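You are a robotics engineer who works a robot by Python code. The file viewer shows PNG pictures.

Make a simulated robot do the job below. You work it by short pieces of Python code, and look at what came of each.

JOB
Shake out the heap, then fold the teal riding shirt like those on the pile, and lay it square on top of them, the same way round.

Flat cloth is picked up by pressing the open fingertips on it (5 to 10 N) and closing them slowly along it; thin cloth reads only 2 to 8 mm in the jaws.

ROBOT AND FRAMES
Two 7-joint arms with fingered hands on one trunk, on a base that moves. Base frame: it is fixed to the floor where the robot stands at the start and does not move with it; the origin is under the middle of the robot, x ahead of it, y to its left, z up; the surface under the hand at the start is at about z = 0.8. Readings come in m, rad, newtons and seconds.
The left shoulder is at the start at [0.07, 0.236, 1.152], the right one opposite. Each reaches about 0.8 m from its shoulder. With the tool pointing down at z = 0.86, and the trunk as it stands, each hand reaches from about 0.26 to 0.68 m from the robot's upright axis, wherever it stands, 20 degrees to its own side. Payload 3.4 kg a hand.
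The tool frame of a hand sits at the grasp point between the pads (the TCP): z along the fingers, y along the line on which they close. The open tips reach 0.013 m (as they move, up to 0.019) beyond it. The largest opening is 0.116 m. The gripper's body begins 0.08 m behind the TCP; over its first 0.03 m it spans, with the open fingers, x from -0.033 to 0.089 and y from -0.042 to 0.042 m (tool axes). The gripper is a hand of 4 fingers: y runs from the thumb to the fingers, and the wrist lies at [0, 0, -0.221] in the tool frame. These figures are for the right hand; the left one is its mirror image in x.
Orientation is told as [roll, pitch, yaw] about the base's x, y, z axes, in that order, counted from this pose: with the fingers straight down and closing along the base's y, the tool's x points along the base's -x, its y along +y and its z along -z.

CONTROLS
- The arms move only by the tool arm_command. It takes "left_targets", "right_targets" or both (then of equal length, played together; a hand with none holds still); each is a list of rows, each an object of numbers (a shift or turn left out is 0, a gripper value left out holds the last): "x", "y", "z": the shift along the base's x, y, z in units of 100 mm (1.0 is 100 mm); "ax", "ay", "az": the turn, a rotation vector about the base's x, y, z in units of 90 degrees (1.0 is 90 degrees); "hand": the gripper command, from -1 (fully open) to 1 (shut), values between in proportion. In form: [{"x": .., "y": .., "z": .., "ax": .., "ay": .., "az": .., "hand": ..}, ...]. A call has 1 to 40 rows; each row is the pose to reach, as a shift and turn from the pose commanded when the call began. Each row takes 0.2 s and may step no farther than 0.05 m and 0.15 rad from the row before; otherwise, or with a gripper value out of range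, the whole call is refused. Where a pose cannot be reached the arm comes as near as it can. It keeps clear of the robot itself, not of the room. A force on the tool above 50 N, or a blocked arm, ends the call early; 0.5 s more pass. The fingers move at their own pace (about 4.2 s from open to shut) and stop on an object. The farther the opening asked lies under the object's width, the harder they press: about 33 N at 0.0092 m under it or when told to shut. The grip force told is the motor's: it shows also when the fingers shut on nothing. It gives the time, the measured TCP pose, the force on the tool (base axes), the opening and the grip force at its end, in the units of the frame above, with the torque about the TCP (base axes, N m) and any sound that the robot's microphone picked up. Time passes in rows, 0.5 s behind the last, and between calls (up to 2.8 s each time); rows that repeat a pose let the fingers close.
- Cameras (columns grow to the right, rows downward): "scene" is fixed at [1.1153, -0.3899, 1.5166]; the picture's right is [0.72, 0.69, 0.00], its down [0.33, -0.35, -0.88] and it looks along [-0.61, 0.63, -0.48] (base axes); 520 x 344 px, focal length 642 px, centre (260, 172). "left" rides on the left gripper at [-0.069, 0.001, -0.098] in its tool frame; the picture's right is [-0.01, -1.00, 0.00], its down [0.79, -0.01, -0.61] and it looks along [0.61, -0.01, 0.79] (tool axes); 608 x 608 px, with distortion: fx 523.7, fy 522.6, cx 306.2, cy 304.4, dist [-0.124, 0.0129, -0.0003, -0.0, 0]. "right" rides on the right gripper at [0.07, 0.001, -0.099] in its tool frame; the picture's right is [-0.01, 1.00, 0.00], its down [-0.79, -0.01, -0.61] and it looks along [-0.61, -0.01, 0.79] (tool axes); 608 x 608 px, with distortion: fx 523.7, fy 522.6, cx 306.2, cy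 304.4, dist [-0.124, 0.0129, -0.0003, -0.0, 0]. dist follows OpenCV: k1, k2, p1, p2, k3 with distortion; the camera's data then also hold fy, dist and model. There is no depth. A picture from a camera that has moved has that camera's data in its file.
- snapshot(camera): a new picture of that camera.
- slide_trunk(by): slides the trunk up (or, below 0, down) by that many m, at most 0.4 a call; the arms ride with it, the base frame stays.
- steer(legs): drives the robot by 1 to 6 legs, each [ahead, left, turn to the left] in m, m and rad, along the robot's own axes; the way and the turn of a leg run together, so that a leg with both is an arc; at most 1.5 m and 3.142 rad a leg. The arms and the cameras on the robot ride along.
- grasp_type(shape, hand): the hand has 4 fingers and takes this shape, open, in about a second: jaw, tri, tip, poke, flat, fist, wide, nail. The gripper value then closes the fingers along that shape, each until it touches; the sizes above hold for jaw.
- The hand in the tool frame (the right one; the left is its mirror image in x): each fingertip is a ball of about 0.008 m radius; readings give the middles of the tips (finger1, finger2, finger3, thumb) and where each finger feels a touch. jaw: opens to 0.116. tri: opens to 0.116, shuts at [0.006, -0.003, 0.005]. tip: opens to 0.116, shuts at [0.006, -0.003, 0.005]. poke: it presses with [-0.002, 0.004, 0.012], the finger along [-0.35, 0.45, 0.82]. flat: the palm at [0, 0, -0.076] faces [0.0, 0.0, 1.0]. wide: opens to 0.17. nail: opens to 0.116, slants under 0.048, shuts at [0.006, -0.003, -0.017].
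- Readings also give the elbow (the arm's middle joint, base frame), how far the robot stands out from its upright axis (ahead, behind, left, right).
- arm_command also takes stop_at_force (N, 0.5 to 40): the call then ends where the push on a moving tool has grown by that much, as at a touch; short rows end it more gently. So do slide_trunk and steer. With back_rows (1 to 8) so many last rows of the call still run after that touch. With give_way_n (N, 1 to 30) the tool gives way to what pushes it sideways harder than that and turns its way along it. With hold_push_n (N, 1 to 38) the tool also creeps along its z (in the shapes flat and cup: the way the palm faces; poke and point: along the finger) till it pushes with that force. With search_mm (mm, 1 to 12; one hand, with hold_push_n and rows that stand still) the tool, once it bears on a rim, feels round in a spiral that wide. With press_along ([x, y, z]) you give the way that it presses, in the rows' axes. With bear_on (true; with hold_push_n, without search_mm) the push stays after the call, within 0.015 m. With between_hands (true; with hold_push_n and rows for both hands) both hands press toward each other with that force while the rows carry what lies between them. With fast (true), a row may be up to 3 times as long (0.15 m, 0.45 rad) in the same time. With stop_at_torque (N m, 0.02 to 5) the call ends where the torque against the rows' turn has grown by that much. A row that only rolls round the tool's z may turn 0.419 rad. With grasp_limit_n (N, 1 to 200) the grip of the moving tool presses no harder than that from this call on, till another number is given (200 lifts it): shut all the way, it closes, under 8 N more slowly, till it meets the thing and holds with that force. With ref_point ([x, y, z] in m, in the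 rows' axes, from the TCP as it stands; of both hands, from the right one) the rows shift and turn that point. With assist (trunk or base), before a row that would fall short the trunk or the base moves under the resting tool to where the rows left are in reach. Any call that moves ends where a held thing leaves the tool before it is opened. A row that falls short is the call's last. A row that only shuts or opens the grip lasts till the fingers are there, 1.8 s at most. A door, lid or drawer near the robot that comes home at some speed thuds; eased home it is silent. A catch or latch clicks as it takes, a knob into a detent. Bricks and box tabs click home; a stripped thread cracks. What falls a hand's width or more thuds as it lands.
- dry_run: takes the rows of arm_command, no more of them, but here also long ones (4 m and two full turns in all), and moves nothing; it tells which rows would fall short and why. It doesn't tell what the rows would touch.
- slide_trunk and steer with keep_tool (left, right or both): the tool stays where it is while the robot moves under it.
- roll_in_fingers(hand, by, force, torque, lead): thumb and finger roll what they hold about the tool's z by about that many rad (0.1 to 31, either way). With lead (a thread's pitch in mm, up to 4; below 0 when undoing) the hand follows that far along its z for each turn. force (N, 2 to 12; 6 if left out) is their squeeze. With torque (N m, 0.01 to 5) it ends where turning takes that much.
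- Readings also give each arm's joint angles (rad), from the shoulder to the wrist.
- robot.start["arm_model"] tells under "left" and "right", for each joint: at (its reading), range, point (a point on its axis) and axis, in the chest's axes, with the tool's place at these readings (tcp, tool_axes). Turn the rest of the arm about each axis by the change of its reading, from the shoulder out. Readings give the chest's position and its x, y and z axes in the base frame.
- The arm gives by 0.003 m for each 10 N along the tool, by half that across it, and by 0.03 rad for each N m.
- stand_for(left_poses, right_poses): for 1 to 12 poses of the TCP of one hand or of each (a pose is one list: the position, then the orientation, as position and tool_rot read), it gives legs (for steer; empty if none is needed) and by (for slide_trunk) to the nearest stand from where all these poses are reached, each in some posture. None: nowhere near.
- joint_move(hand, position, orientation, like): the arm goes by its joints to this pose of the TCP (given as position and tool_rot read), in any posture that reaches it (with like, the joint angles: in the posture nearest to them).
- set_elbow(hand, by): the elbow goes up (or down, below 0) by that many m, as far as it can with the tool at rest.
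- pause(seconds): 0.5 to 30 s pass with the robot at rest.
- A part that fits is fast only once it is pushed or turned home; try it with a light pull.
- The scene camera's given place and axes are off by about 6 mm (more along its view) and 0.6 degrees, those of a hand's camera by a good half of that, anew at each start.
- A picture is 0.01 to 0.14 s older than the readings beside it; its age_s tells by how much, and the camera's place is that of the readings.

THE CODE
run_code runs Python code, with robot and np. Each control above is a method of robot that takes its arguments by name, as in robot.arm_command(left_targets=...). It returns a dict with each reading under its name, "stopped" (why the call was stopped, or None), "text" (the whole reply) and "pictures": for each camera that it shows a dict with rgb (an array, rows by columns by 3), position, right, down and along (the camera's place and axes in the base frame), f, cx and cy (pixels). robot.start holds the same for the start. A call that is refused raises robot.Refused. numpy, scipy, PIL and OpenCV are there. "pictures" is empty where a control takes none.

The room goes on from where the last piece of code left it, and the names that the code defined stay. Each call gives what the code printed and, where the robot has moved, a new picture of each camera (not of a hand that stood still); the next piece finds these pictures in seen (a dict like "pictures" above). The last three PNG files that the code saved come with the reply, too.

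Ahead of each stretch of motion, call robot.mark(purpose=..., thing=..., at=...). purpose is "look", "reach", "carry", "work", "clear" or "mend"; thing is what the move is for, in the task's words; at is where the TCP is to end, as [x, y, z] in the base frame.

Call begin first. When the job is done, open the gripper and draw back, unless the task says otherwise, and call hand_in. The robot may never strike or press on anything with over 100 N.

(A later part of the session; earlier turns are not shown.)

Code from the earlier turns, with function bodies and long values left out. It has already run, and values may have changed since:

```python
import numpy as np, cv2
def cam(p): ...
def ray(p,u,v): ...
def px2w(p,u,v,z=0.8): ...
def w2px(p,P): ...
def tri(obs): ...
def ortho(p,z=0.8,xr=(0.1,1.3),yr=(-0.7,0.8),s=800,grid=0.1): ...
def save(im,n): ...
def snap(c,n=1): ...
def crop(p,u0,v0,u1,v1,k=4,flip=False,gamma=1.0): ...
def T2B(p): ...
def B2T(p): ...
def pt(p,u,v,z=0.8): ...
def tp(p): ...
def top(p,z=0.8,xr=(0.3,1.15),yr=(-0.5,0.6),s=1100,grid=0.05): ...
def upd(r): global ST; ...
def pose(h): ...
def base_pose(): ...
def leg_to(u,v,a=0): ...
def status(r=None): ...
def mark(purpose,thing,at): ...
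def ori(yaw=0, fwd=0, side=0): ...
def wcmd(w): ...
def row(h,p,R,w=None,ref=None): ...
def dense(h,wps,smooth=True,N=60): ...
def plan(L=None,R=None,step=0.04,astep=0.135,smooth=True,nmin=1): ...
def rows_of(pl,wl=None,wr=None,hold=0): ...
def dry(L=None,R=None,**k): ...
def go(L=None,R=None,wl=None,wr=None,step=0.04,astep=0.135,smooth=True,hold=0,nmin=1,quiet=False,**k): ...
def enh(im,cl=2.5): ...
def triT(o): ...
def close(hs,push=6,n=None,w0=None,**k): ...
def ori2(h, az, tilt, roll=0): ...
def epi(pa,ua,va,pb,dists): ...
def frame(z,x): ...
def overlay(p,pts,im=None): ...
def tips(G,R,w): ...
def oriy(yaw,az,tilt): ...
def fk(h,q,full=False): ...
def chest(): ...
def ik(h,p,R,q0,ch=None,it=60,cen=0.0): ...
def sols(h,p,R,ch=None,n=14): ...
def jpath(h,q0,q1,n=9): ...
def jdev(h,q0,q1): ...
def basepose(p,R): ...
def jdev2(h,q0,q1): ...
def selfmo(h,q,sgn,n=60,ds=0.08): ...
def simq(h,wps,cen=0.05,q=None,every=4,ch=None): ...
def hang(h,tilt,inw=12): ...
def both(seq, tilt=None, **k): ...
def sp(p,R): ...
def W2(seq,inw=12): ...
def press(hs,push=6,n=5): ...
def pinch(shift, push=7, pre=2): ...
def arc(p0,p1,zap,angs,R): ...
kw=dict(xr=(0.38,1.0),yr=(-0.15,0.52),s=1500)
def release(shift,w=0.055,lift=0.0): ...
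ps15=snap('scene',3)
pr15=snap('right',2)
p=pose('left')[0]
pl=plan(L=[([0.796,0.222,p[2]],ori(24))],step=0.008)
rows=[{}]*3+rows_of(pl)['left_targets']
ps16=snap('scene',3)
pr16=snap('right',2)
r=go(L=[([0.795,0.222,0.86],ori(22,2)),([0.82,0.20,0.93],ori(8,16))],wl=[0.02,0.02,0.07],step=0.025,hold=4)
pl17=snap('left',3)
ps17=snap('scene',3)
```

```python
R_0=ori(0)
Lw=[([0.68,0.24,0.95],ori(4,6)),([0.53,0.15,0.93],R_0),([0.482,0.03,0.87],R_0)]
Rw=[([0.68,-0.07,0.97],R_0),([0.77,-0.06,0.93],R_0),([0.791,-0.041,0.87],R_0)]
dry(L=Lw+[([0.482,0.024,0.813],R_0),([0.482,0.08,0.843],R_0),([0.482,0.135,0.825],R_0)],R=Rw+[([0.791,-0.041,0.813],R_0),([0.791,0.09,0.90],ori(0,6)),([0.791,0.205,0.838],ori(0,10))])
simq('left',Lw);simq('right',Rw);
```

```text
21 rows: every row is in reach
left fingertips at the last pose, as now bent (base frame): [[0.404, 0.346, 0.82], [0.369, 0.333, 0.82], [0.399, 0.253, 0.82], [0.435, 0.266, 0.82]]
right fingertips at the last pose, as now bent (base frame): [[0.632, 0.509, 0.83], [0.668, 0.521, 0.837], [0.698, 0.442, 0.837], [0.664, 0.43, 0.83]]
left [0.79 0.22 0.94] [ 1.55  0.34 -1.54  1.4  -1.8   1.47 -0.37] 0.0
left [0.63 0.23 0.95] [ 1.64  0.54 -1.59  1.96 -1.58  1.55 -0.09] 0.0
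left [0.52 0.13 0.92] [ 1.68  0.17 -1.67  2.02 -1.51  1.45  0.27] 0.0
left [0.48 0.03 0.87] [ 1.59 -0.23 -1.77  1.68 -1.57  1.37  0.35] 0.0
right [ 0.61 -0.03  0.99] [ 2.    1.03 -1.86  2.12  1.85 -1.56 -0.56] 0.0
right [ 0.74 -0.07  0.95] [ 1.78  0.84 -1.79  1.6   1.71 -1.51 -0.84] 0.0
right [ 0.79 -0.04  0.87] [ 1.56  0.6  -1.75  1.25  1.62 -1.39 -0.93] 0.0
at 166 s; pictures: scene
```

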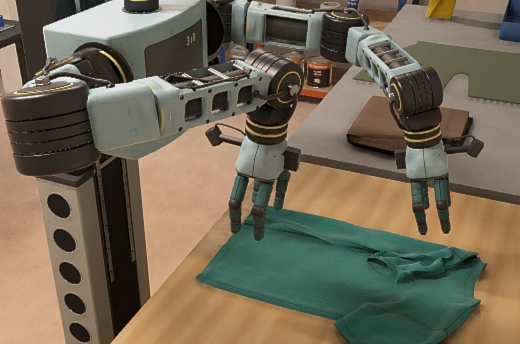

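```python
mark('reach','right sleeve and hem corner of the teal riding shirt',[0.791,-0.041,0.87])
r=go(L=[([0.68,0.23,0.96],ori(4,6)),([0.55,0.15,0.97],ori(0,3))],R=[([0.68,-0.07,0.98],R_0),([0.765,-0.045,0.94],ori(0,-3))],step=0.035)
pl18=snap('left',2);pr18=snap('right',2)
save(top(pl18,0.805,xr=(0.38,0.66),yr=(-0.04,0.34),s=2800,grid=0.02),'a.png');save(top(pr18,0.805,xr=(0.66,0.96),yr=(-0.22,0.16),s=2800,grid=0.02),'b.png')
```

```text
t 168.3 base [ 0.225  0.175 -0.001] chest z 1.1515
left [0.55   0.1507 0.9703] z [ 0.05  0.   -1.  ] y [-0.01  1.    0.  ] F [-0.5  0.5 -0.1] w 0.0704 gf 0.0 q [1.57, 0.25, -1.44, 2.02, -1.57, 1.7, 0.2]
right [ 0.7648 -0.0449  0.9398] z [-0.06 -0.   -1.  ] y [-0.01  1.   -0.  ] F [-0.2  0.2  0.2] w 0.0701 gf 0.0 q [1.83, 0.66, -1.92, 1.38, 1.84, -1.47, -0.92]
at 168 s; pictures: scene, right, left, a.png, b.png
```

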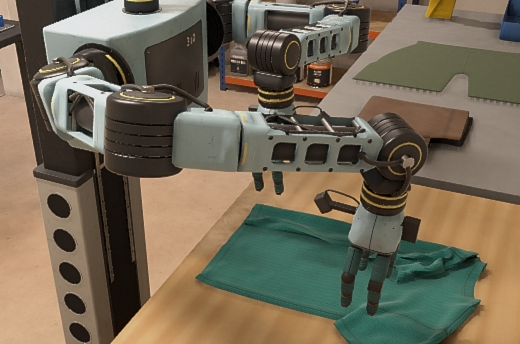

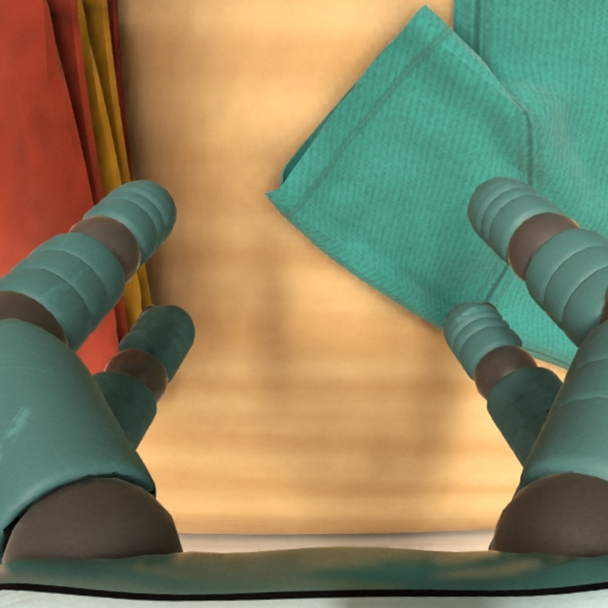

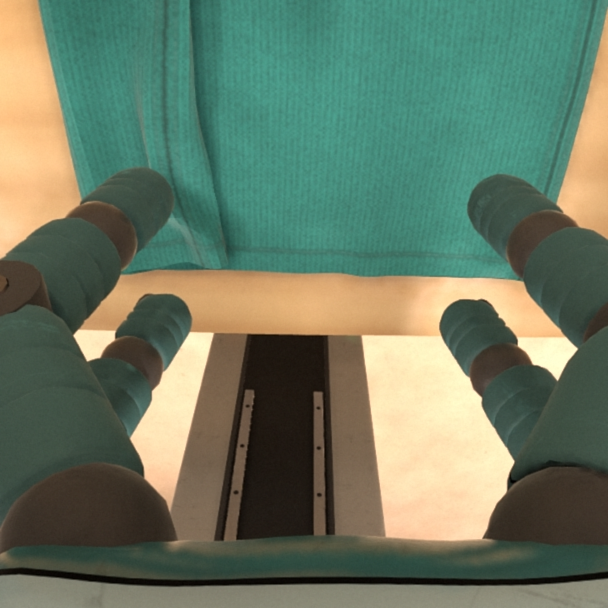

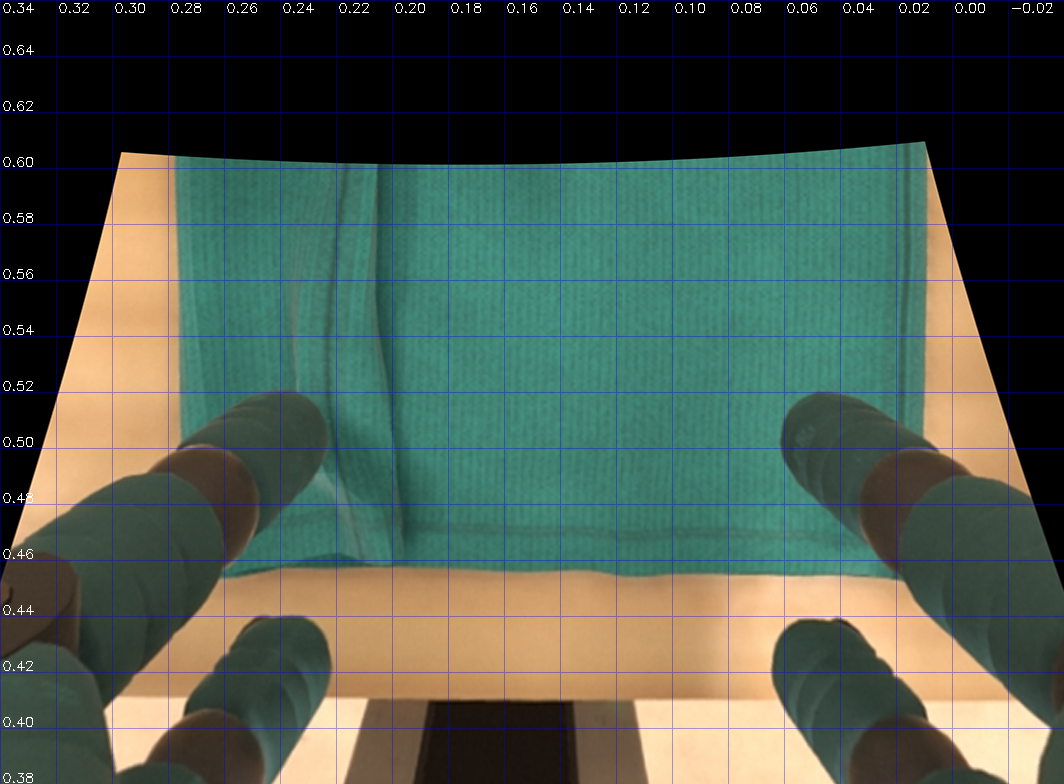

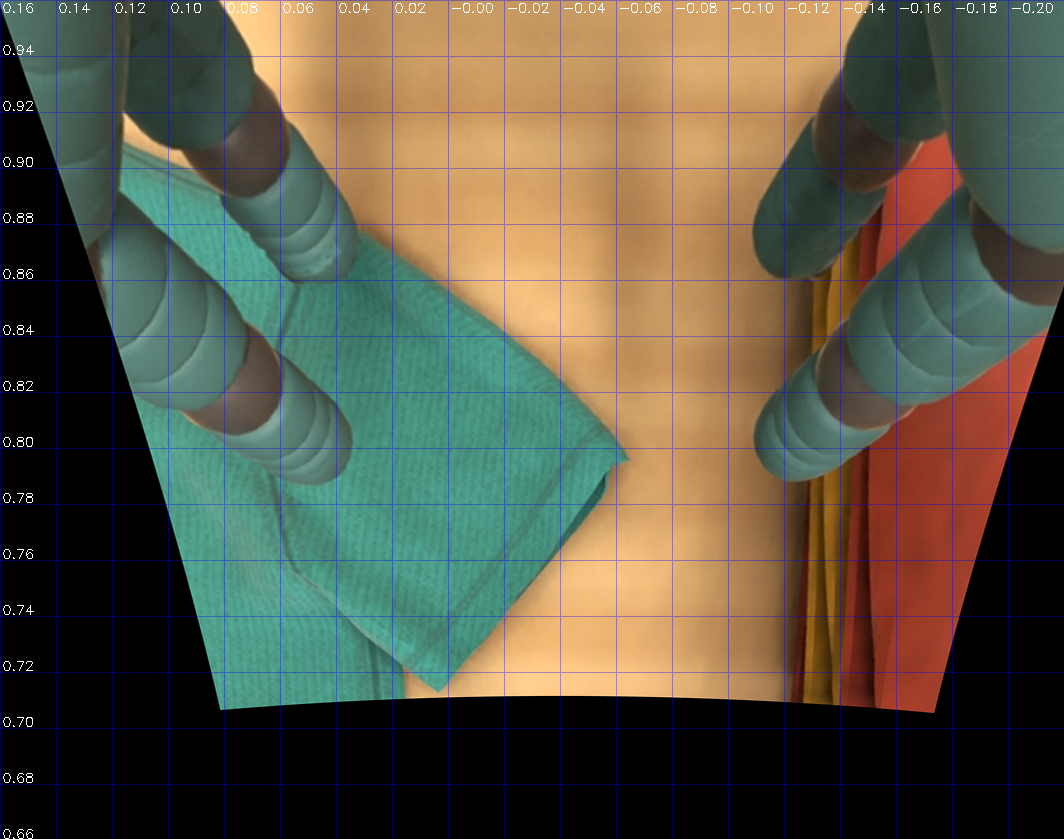

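```python
mark('reach','right sleeve and hem corner of the teal riding shirt',[0.792,-0.037,0.815])
r=go(L=[([0.495,0.06,0.90],R_0),([0.481,0.028,0.85],R_0),([0.481,0.028,0.822],R_0)],R=[([0.782,-0.04,0.89],R_0),([0.792,-0.037,0.85],R_0),([0.792,-0.037,0.822],R_0)],wl=0.022,wr=0.022,step=0.022,quiet=True)
r=press(['left','right'])
```

```text
t 172.7 base [ 0.225  0.175 -0.001] chest z 1.1517
left [0.4807 0.0281 0.8154] z [ 0.  0. -1.] y [0.01 1.   0.  ] F [-0.1  1.2  7. ] w 0.0227 gf 0.1 q [1.33, -0.23, -1.77, 1.61, -1.81, 1.44, 0.31]
right [ 0.7921 -0.0366  0.8148] z [ 0.    0.01 -1.  ] y [0.   1.   0.01] F [-0.3  0.   7.6] w 0.0218 gf 0.1 q [1.57, 0.54, -1.96, 1.19, 1.73, -1.2, -0.96]
at 173 s; pictures: scene, right, left
```

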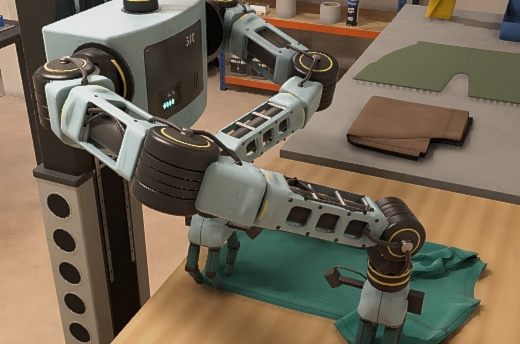

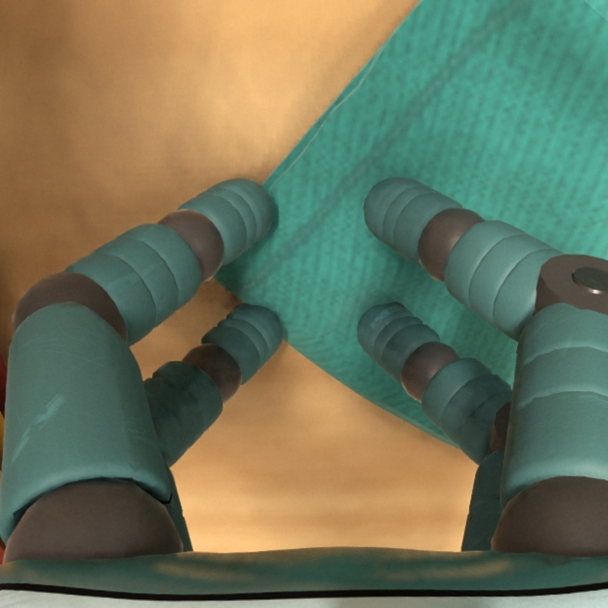

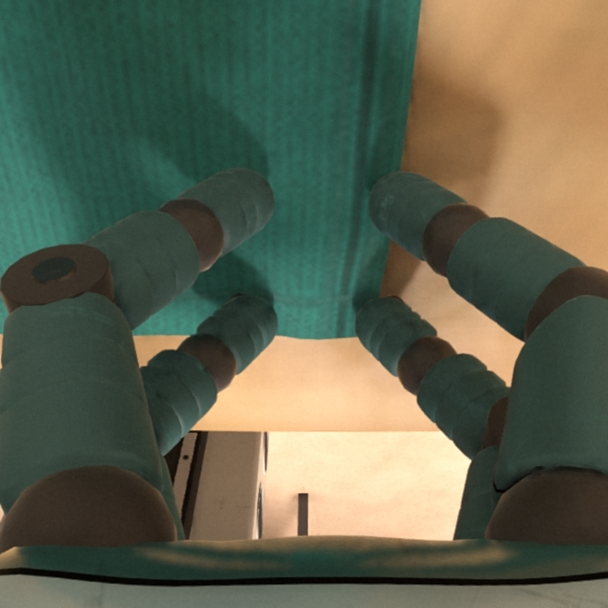

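```python
mark('work','pinch sleeve and hem corner of the teal riding shirt',[0.792,-0.028,0.814])
r=pinch(dict(left=[0,0.009,0],right=[0,0.009,0]),pre=0)
```

```text
t 174.5 base [ 0.225  0.175 -0.001] chest z 1.1516
left [0.4799 0.0354 0.8127] z [-0.   -0.01 -1.  ] y [ 0.01  1.   -0.01] F [-0.1 -1.4  6.8] w 0.0166 gf 33.4 q [1.33, -0.19, -1.78, 1.66, -1.82, 1.42, 0.32]
right [ 0.792  -0.0284  0.8116] z [ 0.  0. -1.] y [0.01 1.   0.  ] F [-0.3 -1.7  7. ] w 0.0154 gf 32.9 q [1.56, 0.52, -1.96, 1.18, 1.72, -1.2, -0.94]
at 175 s; pictures: scene, right, left
```

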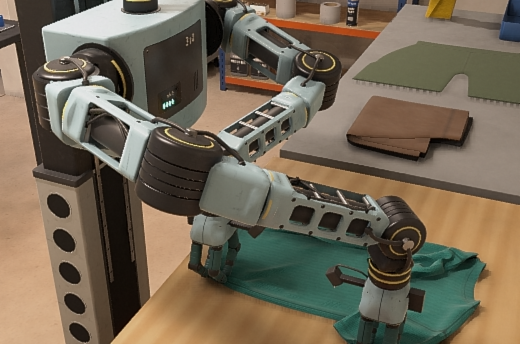

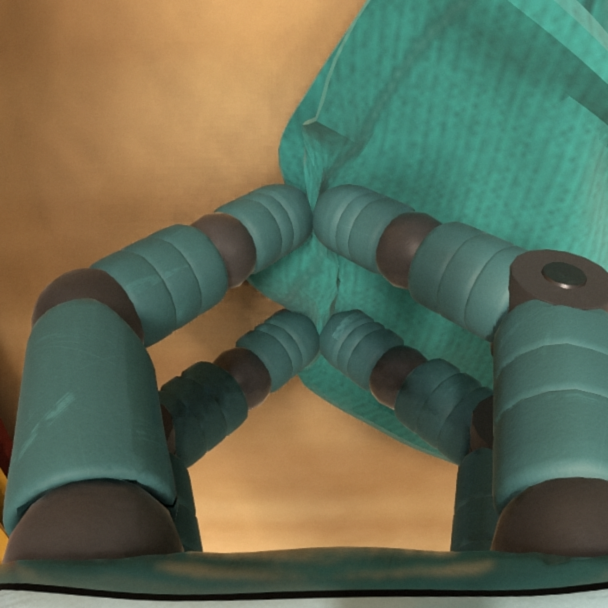

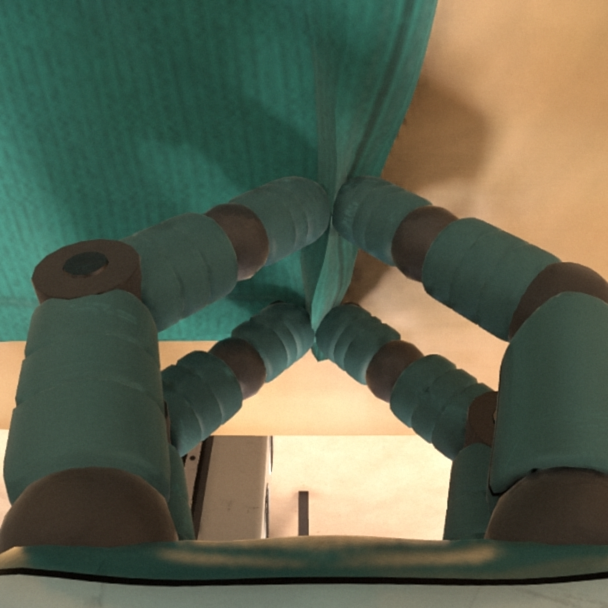

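```python
L0=pose('left')[0];Rr0=pose('right')[0]
L1=[0.481,0.117,0.825];R1=[0.792,0.186,0.836]
angs=[30,60,90,120]
mark('work','fold the right side of the teal riding shirt in',R1)
Ra=[(p,ori(0,a/18)) for (p,_),a in zip(arc(Rr0,R1,0.895,angs,R_0),angs)]
r=go(L=arc(L0,L1,0.84,angs,R_0),R=Ra,step=0.018)
ps19=snap('scene',2);save(enh(crop(ps19,180,150,510,344,4,gamma=0.7),2),'a.png')
```

```text
t 178.2 base [ 0.225  0.175 -0.001] chest z 1.1517
left [0.4818 0.0979 0.8375] z [ 0.  0. -1.] y [0. 1. 0.] F [ 0.2 -0.4  0.5] w 0.0163 gf 33.3 q [1.4, 0.02, -1.75, 1.93, -1.8, 1.47, 0.37]
right [0.7917 0.1327 0.8887] z [ 0.11  0.   -0.99] y [-0.  1. -0.] F [ 0.  -0.4 -0.8] w 0.015 gf 32.7 q [1.69, 0.2, -1.91, 1.19, 1.71, -1.26, -0.61]
at 179 s; pictures: scene, right, left, a.png
```

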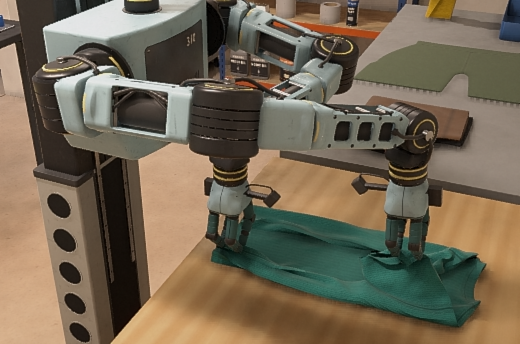

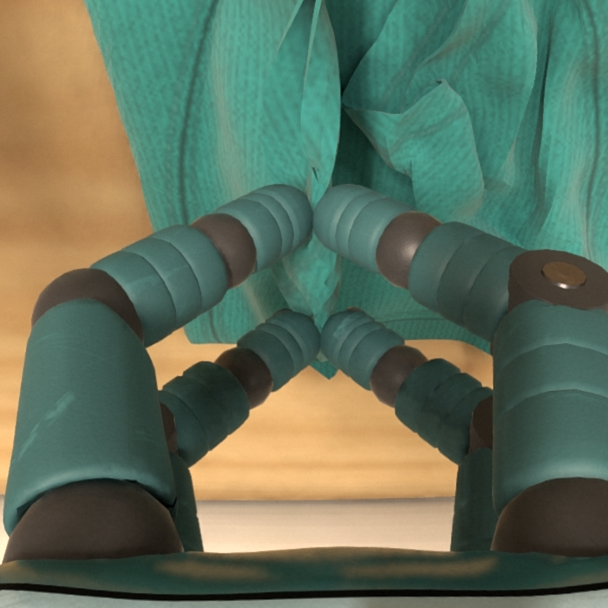

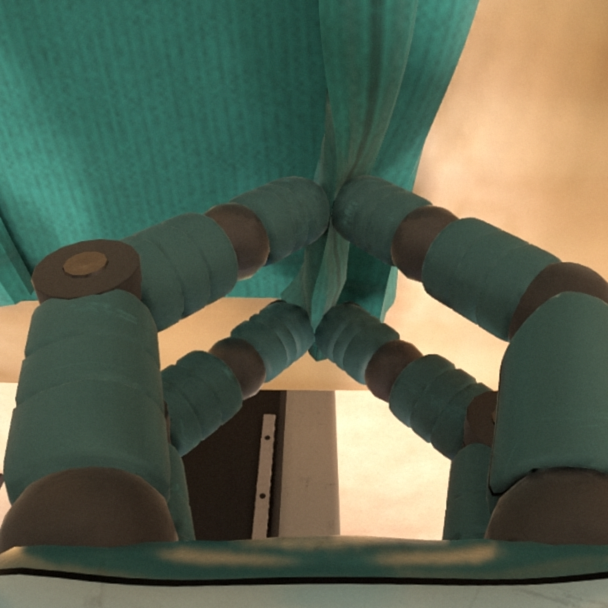

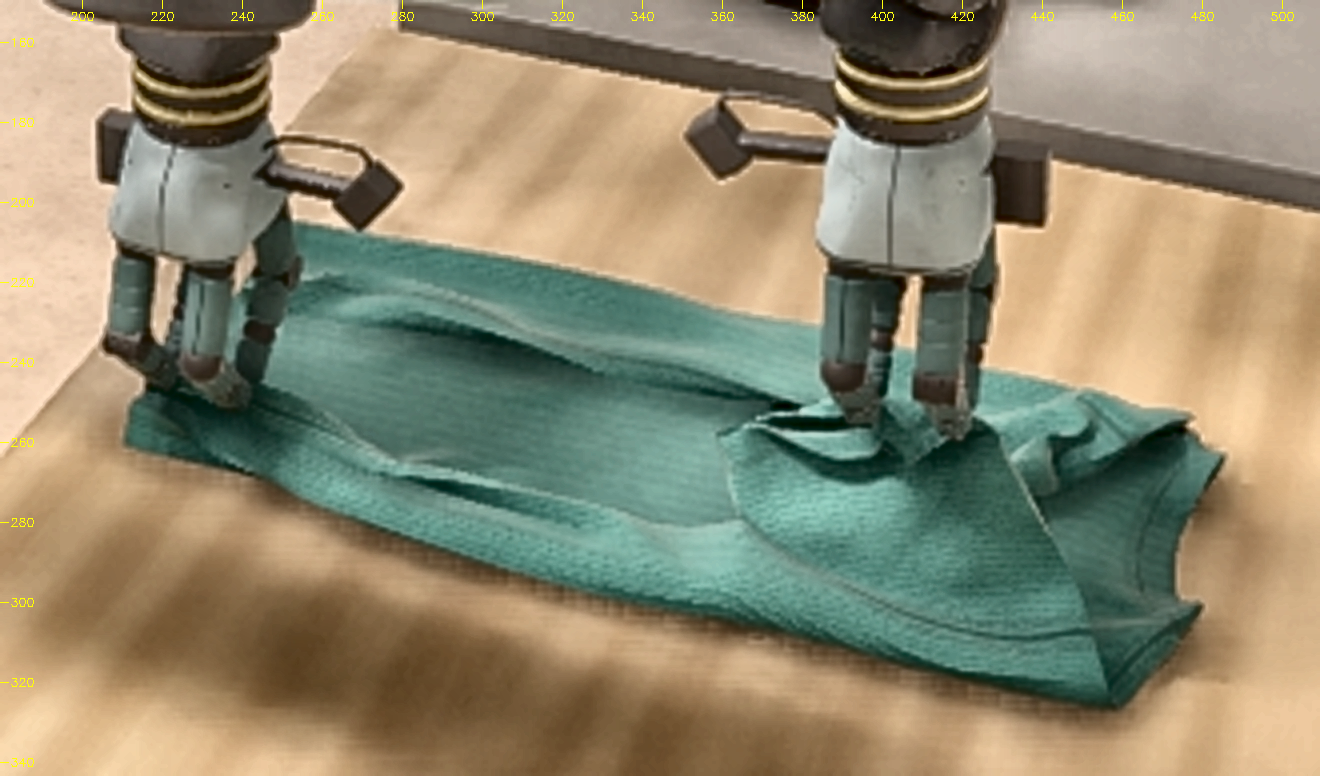

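```python
def foldcheck():
    pl_=snap('left',1);pr_=snap('right',1);ps_=snap('scene',2)
    k2=dict(xr=(0.42,0.95),yr=(0.02,0.32),s=2000,grid=0.02)
    save(np.hstack([top(pl_,0.806,**k2),top(pr_,0.806,**k2),top(ps_,0.802,**k2)]),'a.png')
    return pl_,pr_,ps_
_=foldcheck()
```

```text
at 183 s; pictures: a.png
```

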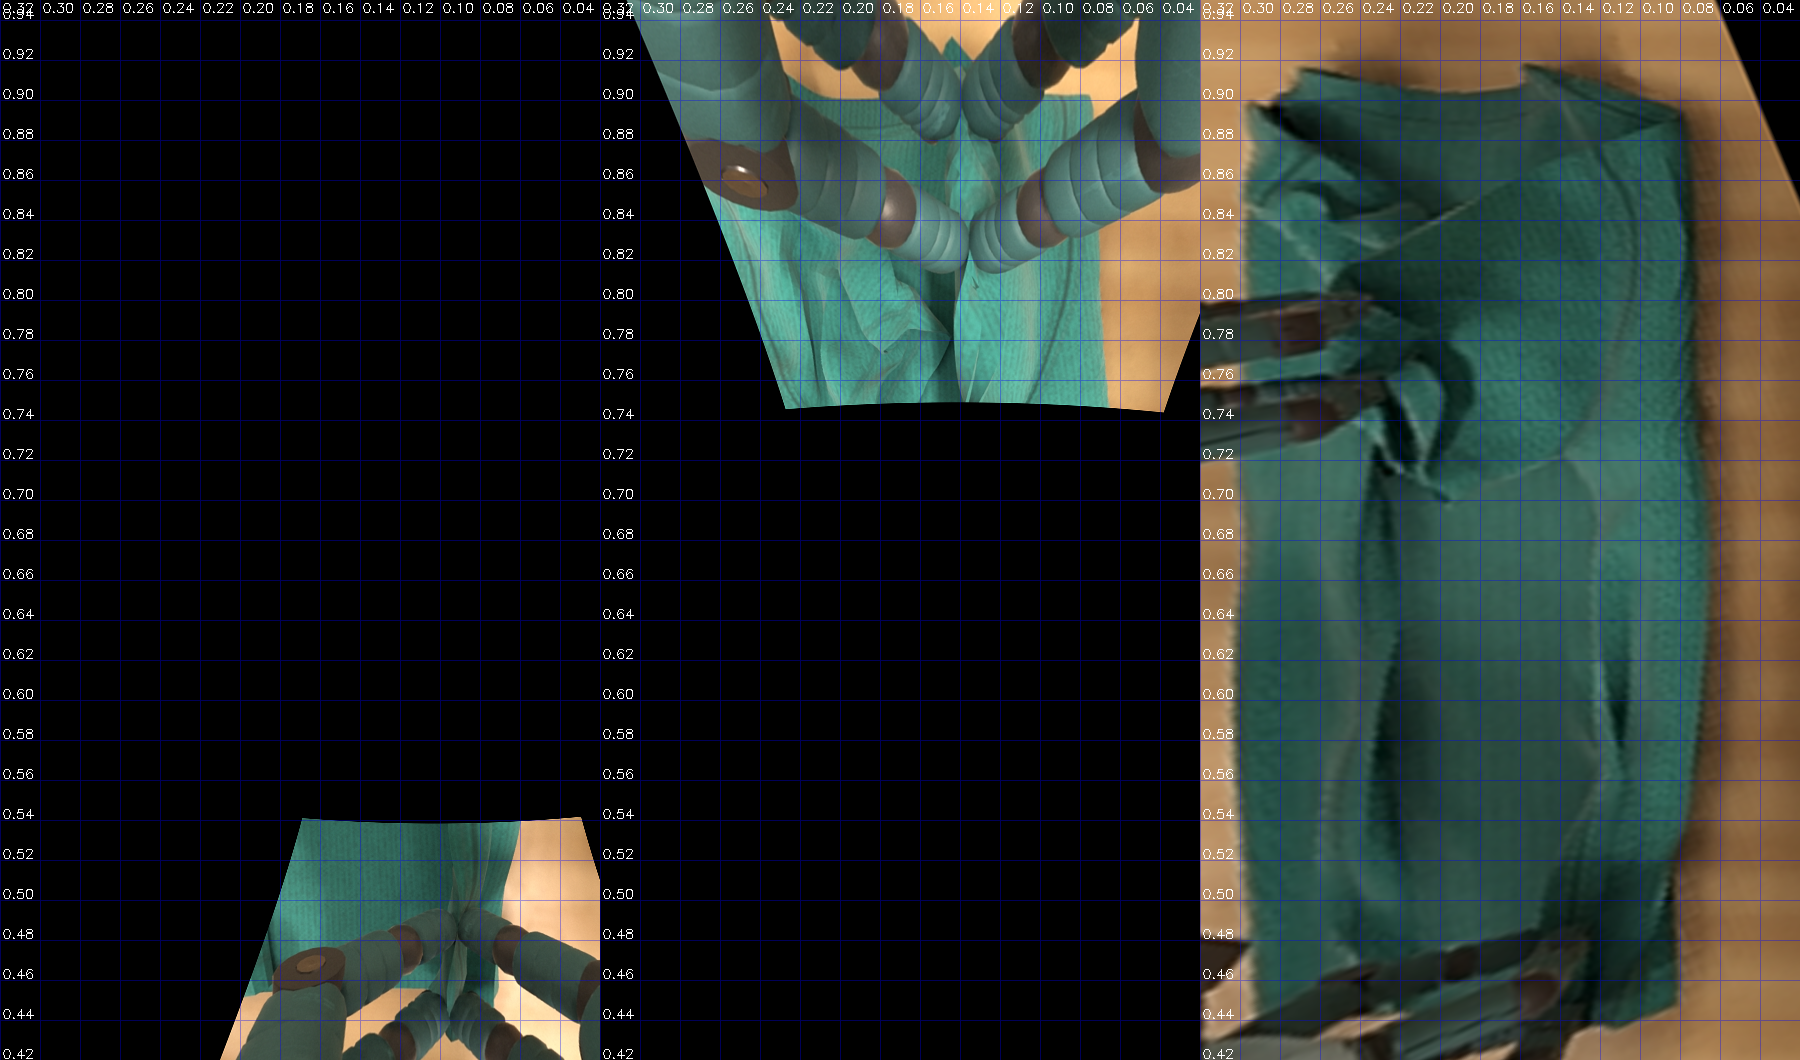

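```python
mark('work','fold the right side of the teal riding shirt in',[0.792,0.19,0.838])
r=go(L=[([0.481,0.118,0.834],R_0),([0.481,0.131,0.826],R_0)],R=[([0.792,0.172,0.868],ori(0,8)),([0.792,0.192,0.840],ori(0,9))],step=0.015)
_=foldcheck()
```

```text
t 185.5 base [ 0.225  0.175 -0.001] chest z 1.1517
left [0.4808 0.1314 0.8261] z [ 0. -0. -1.] y [-0.01  1.   -0.  ] F [-0.8 -0.2  0.4] w 0.0163 gf 33.1 q [1.39, 0.13, -1.8, 2.05, -1.85, 1.44, 0.39]
right [0.7923 0.1931 0.8399] z [ 0.15 -0.   -0.99] y [-0.  1. -0.] F [ 0.  -0.8 -0.5] w 0.015 gf 33.0 q [1.57, -0.01, -1.92, 0.99, 1.62, -1.2, -0.56]
at 187 s; pictures: scene, right, left, a.png
```

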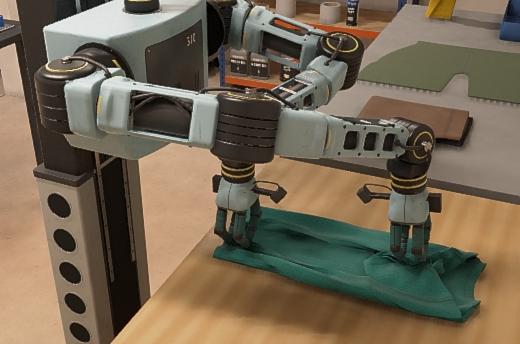

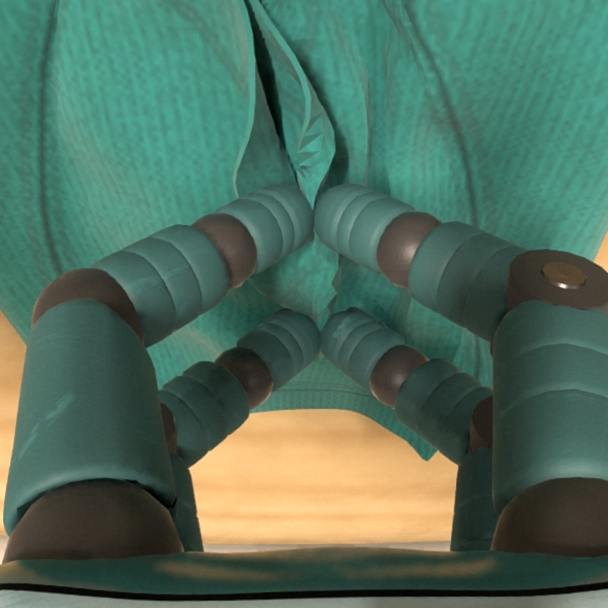

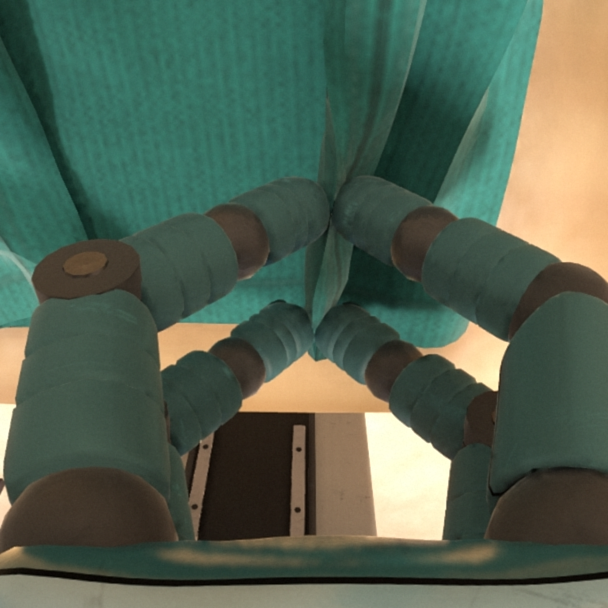

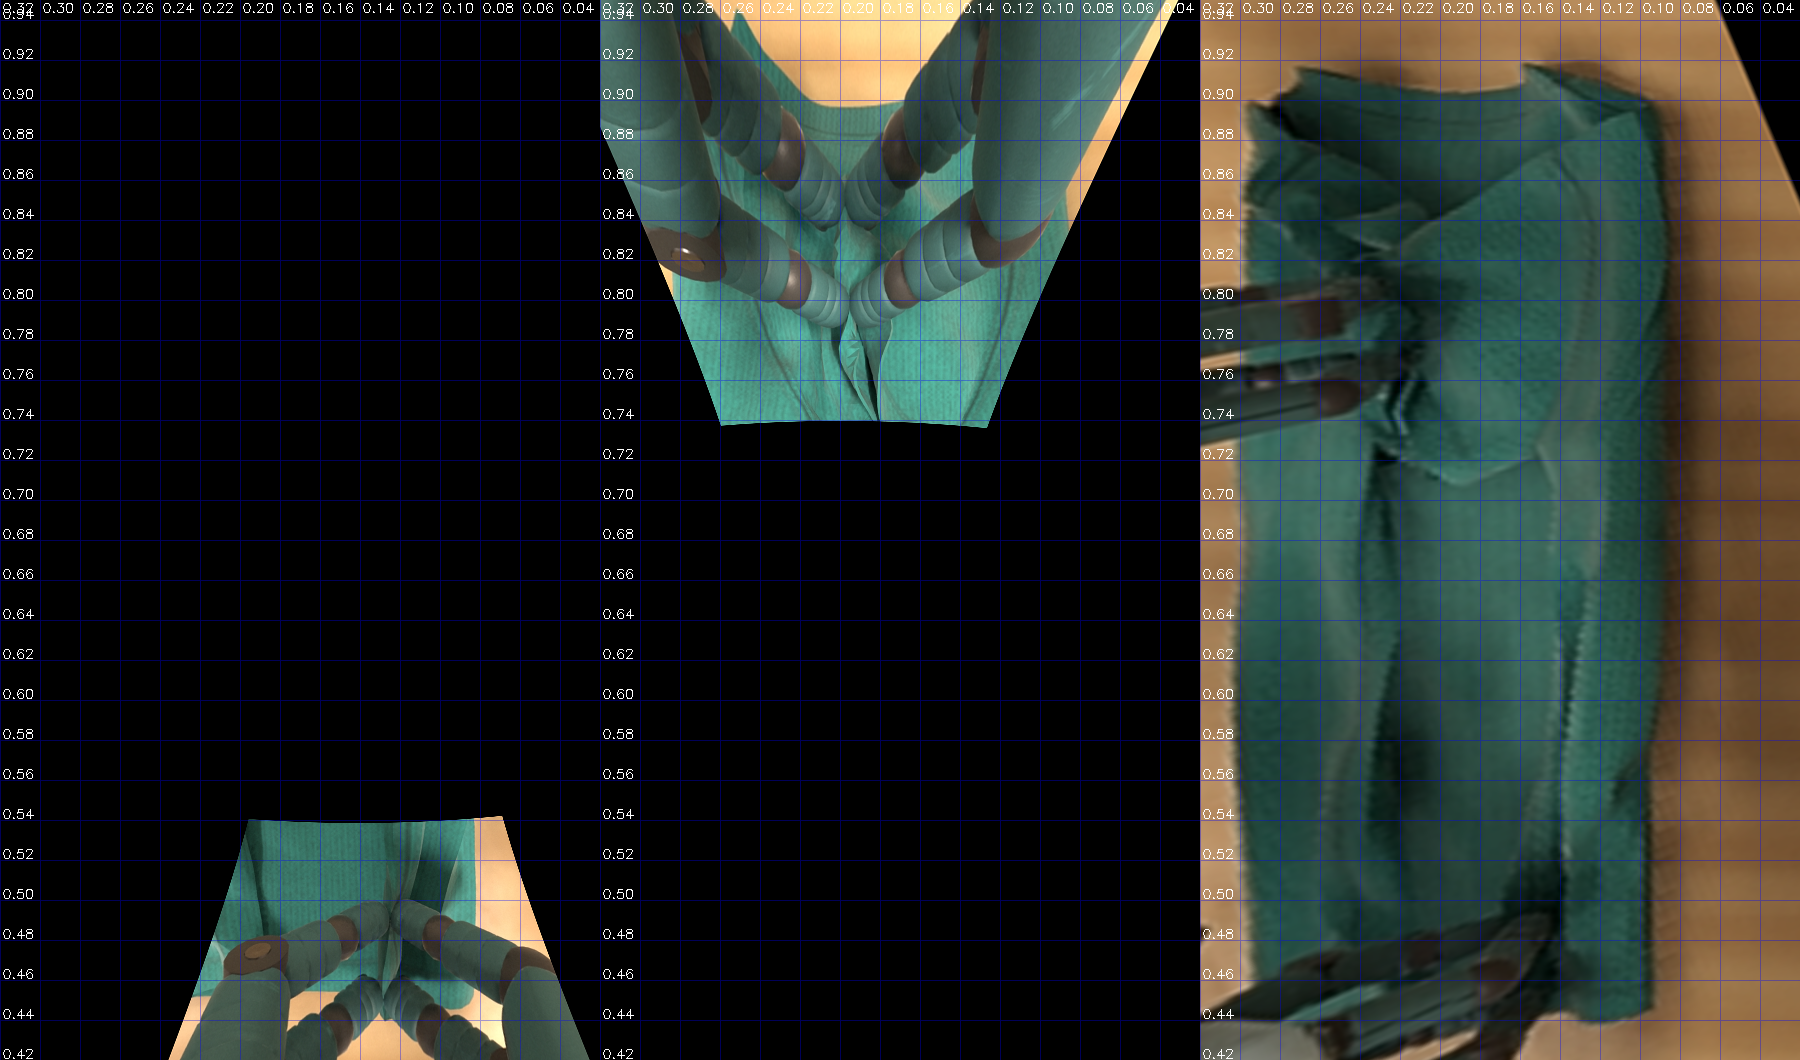

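```python
mark('work','fold the right side of the teal riding shirt in',[0.792,0.21,0.838])
r=go(L=[([0.481,0.137,0.825],R_0)],R=[([0.792,0.211,0.838],ori(0,10))],step=0.01,quiet=True)
mark('clear','let go of the right side of the teal riding shirt',[0.792,0.22,0.84])
r=release(dict(left=[0,0.014,0.001],right=[0,0.012,0.003]),w=0.036)
_=foldcheck()
```

```text
t 190.7 base [ 0.225  0.175 -0.001] chest z 1.1517
left [0.4815 0.151  0.8259] z [-0. -0. -1.] y [ 0.  1. -0.] F [-0.6  0.1  0.6] w 0.0355 gf 0.0 q [1.4, 0.2, -1.81, 2.11, -1.86, 1.43, 0.38]
right [0.7918 0.2228 0.8412] z [ 0.18  0.   -0.98] y [-0.  1.  0.] F [-0.  -0.9  0.1] w 0.0358 gf 0.0 q [1.55, -0.1, -1.9, 0.9, 1.61, -1.2, -0.55]
at 191 s; pictures: scene, right, left, a.png
```

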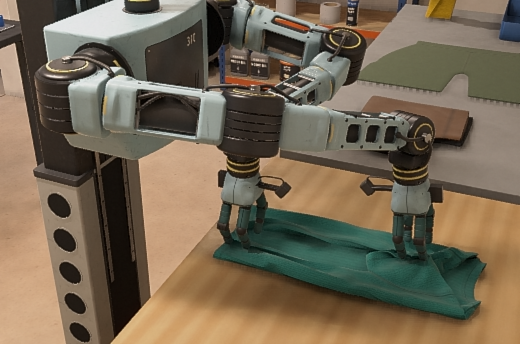

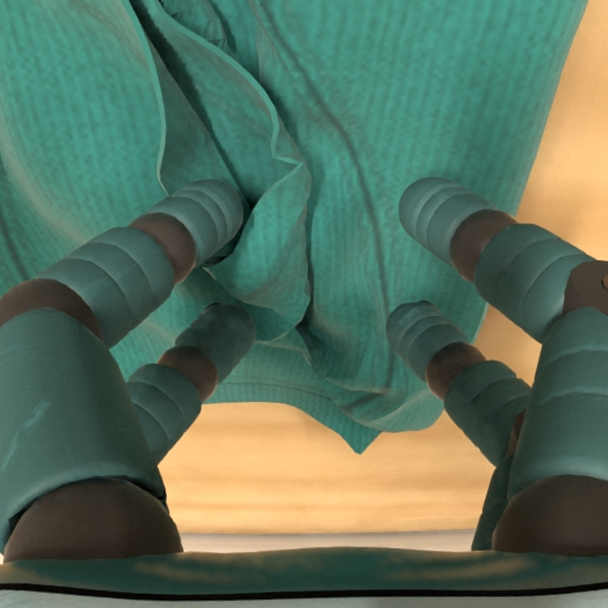

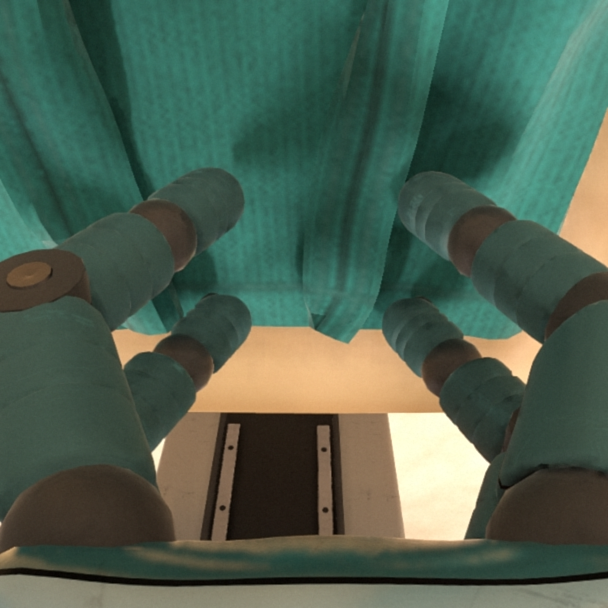

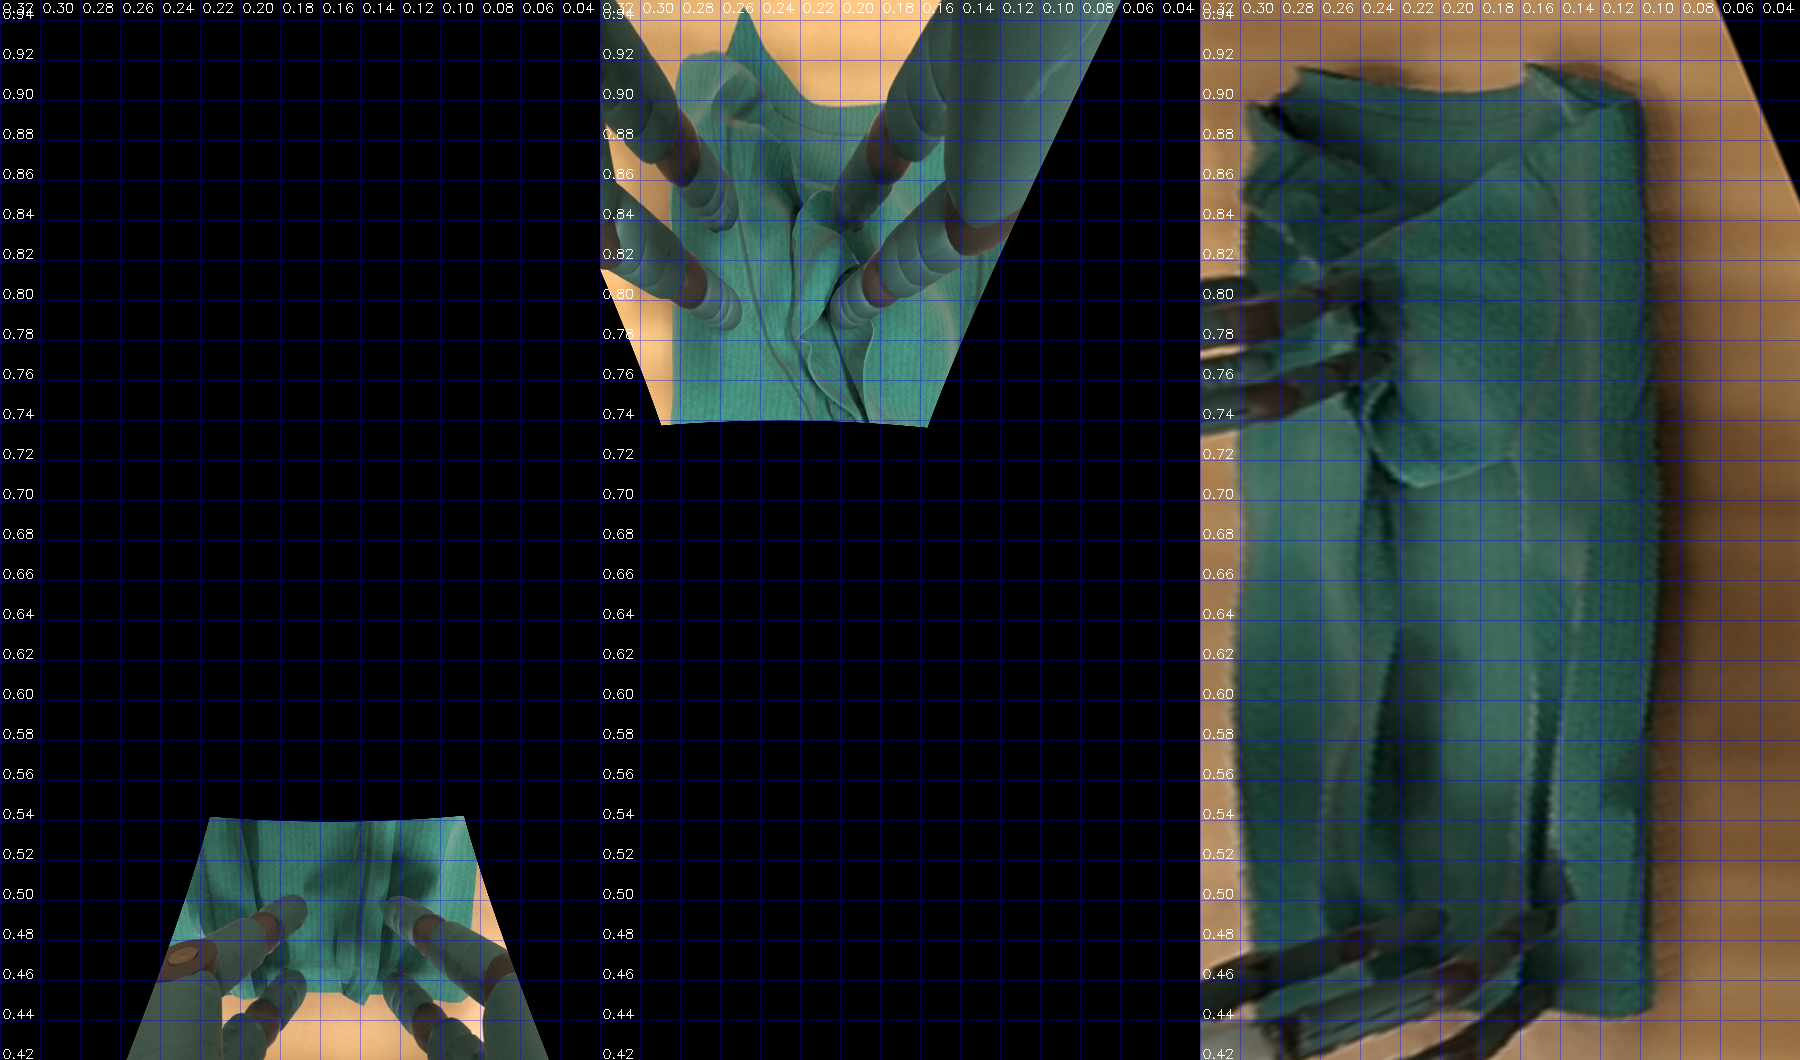

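```python
Lw=[([0.481,0.170,0.825],R_0),([0.481,0.186,0.828],R_0),([0.49,0.188,0.86],R_0),([0.54,0.183,0.90],R_0)]
Rw=[([0.792,0.230,0.846],ori(0,11)),([0.792,0.233,0.862],ori(0,11)),([0.79,0.22,0.91],ori(5,10)),([0.77,0.16,0.97],ori(20,5))]
dry(L=Lw,R=Rw,step=0.014)
mark('clear','let go of the right side of the teal riding shirt',Rw[-1][0])
r=go(L=Lw,R=Rw,step=0.014,wl=[0.036]*5+[0.116],wr=[0.036]*4+[0.07])
pl20=snap('left',1);pr20=snap('right',2);ps20=snap('scene',3)
save(enh(crop(ps20,180,150,510,344,4,gamma=0.7),2),'a.png');save(enh(top(pr20,0.812,xr=(0.7,0.97),yr=(0.04,0.33),s=3200,grid=0.02),2),'b.png')
```

```text
13 rows: every row is in reach
left fingertips at the last pose, as now bent (base frame): [[0.447, 0.395, 0.895], [0.412, 0.382, 0.895], [0.43, 0.333, 0.895], [0.466, 0.347, 0.895]]
right fingertips at the last pose, as now bent (base frame): [[0.631, 0.432, 0.963], [0.659, 0.457, 0.966], [0.694, 0.418, 0.968], [0.666, 0.394, 0.965]]
t 193.8 base [ 0.225  0.175 -0.001] chest z 1.151
left [0.54   0.1831 0.8999] z [-0.  0. -1.] y [-0.01  1.    0.  ] F [-0.7 -0.1  0.2] w 0.1158 gf 0.0 q [1.54, 0.38, -1.64, 2.11, -1.64, 1.52, 0.18]
right [0.7696 0.1594 0.9703] z [ 0.09  0.   -1.  ] y [-0.34  0.94 -0.03] F [-0.2  0.1 -0.4] w 0.0701 gf 0.1 q [1.8, 0.18, -1.78, 1.22, 1.77, -1.44, -0.92]
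at 194 s; pictures: scene, right, left, a.png, b.png
```

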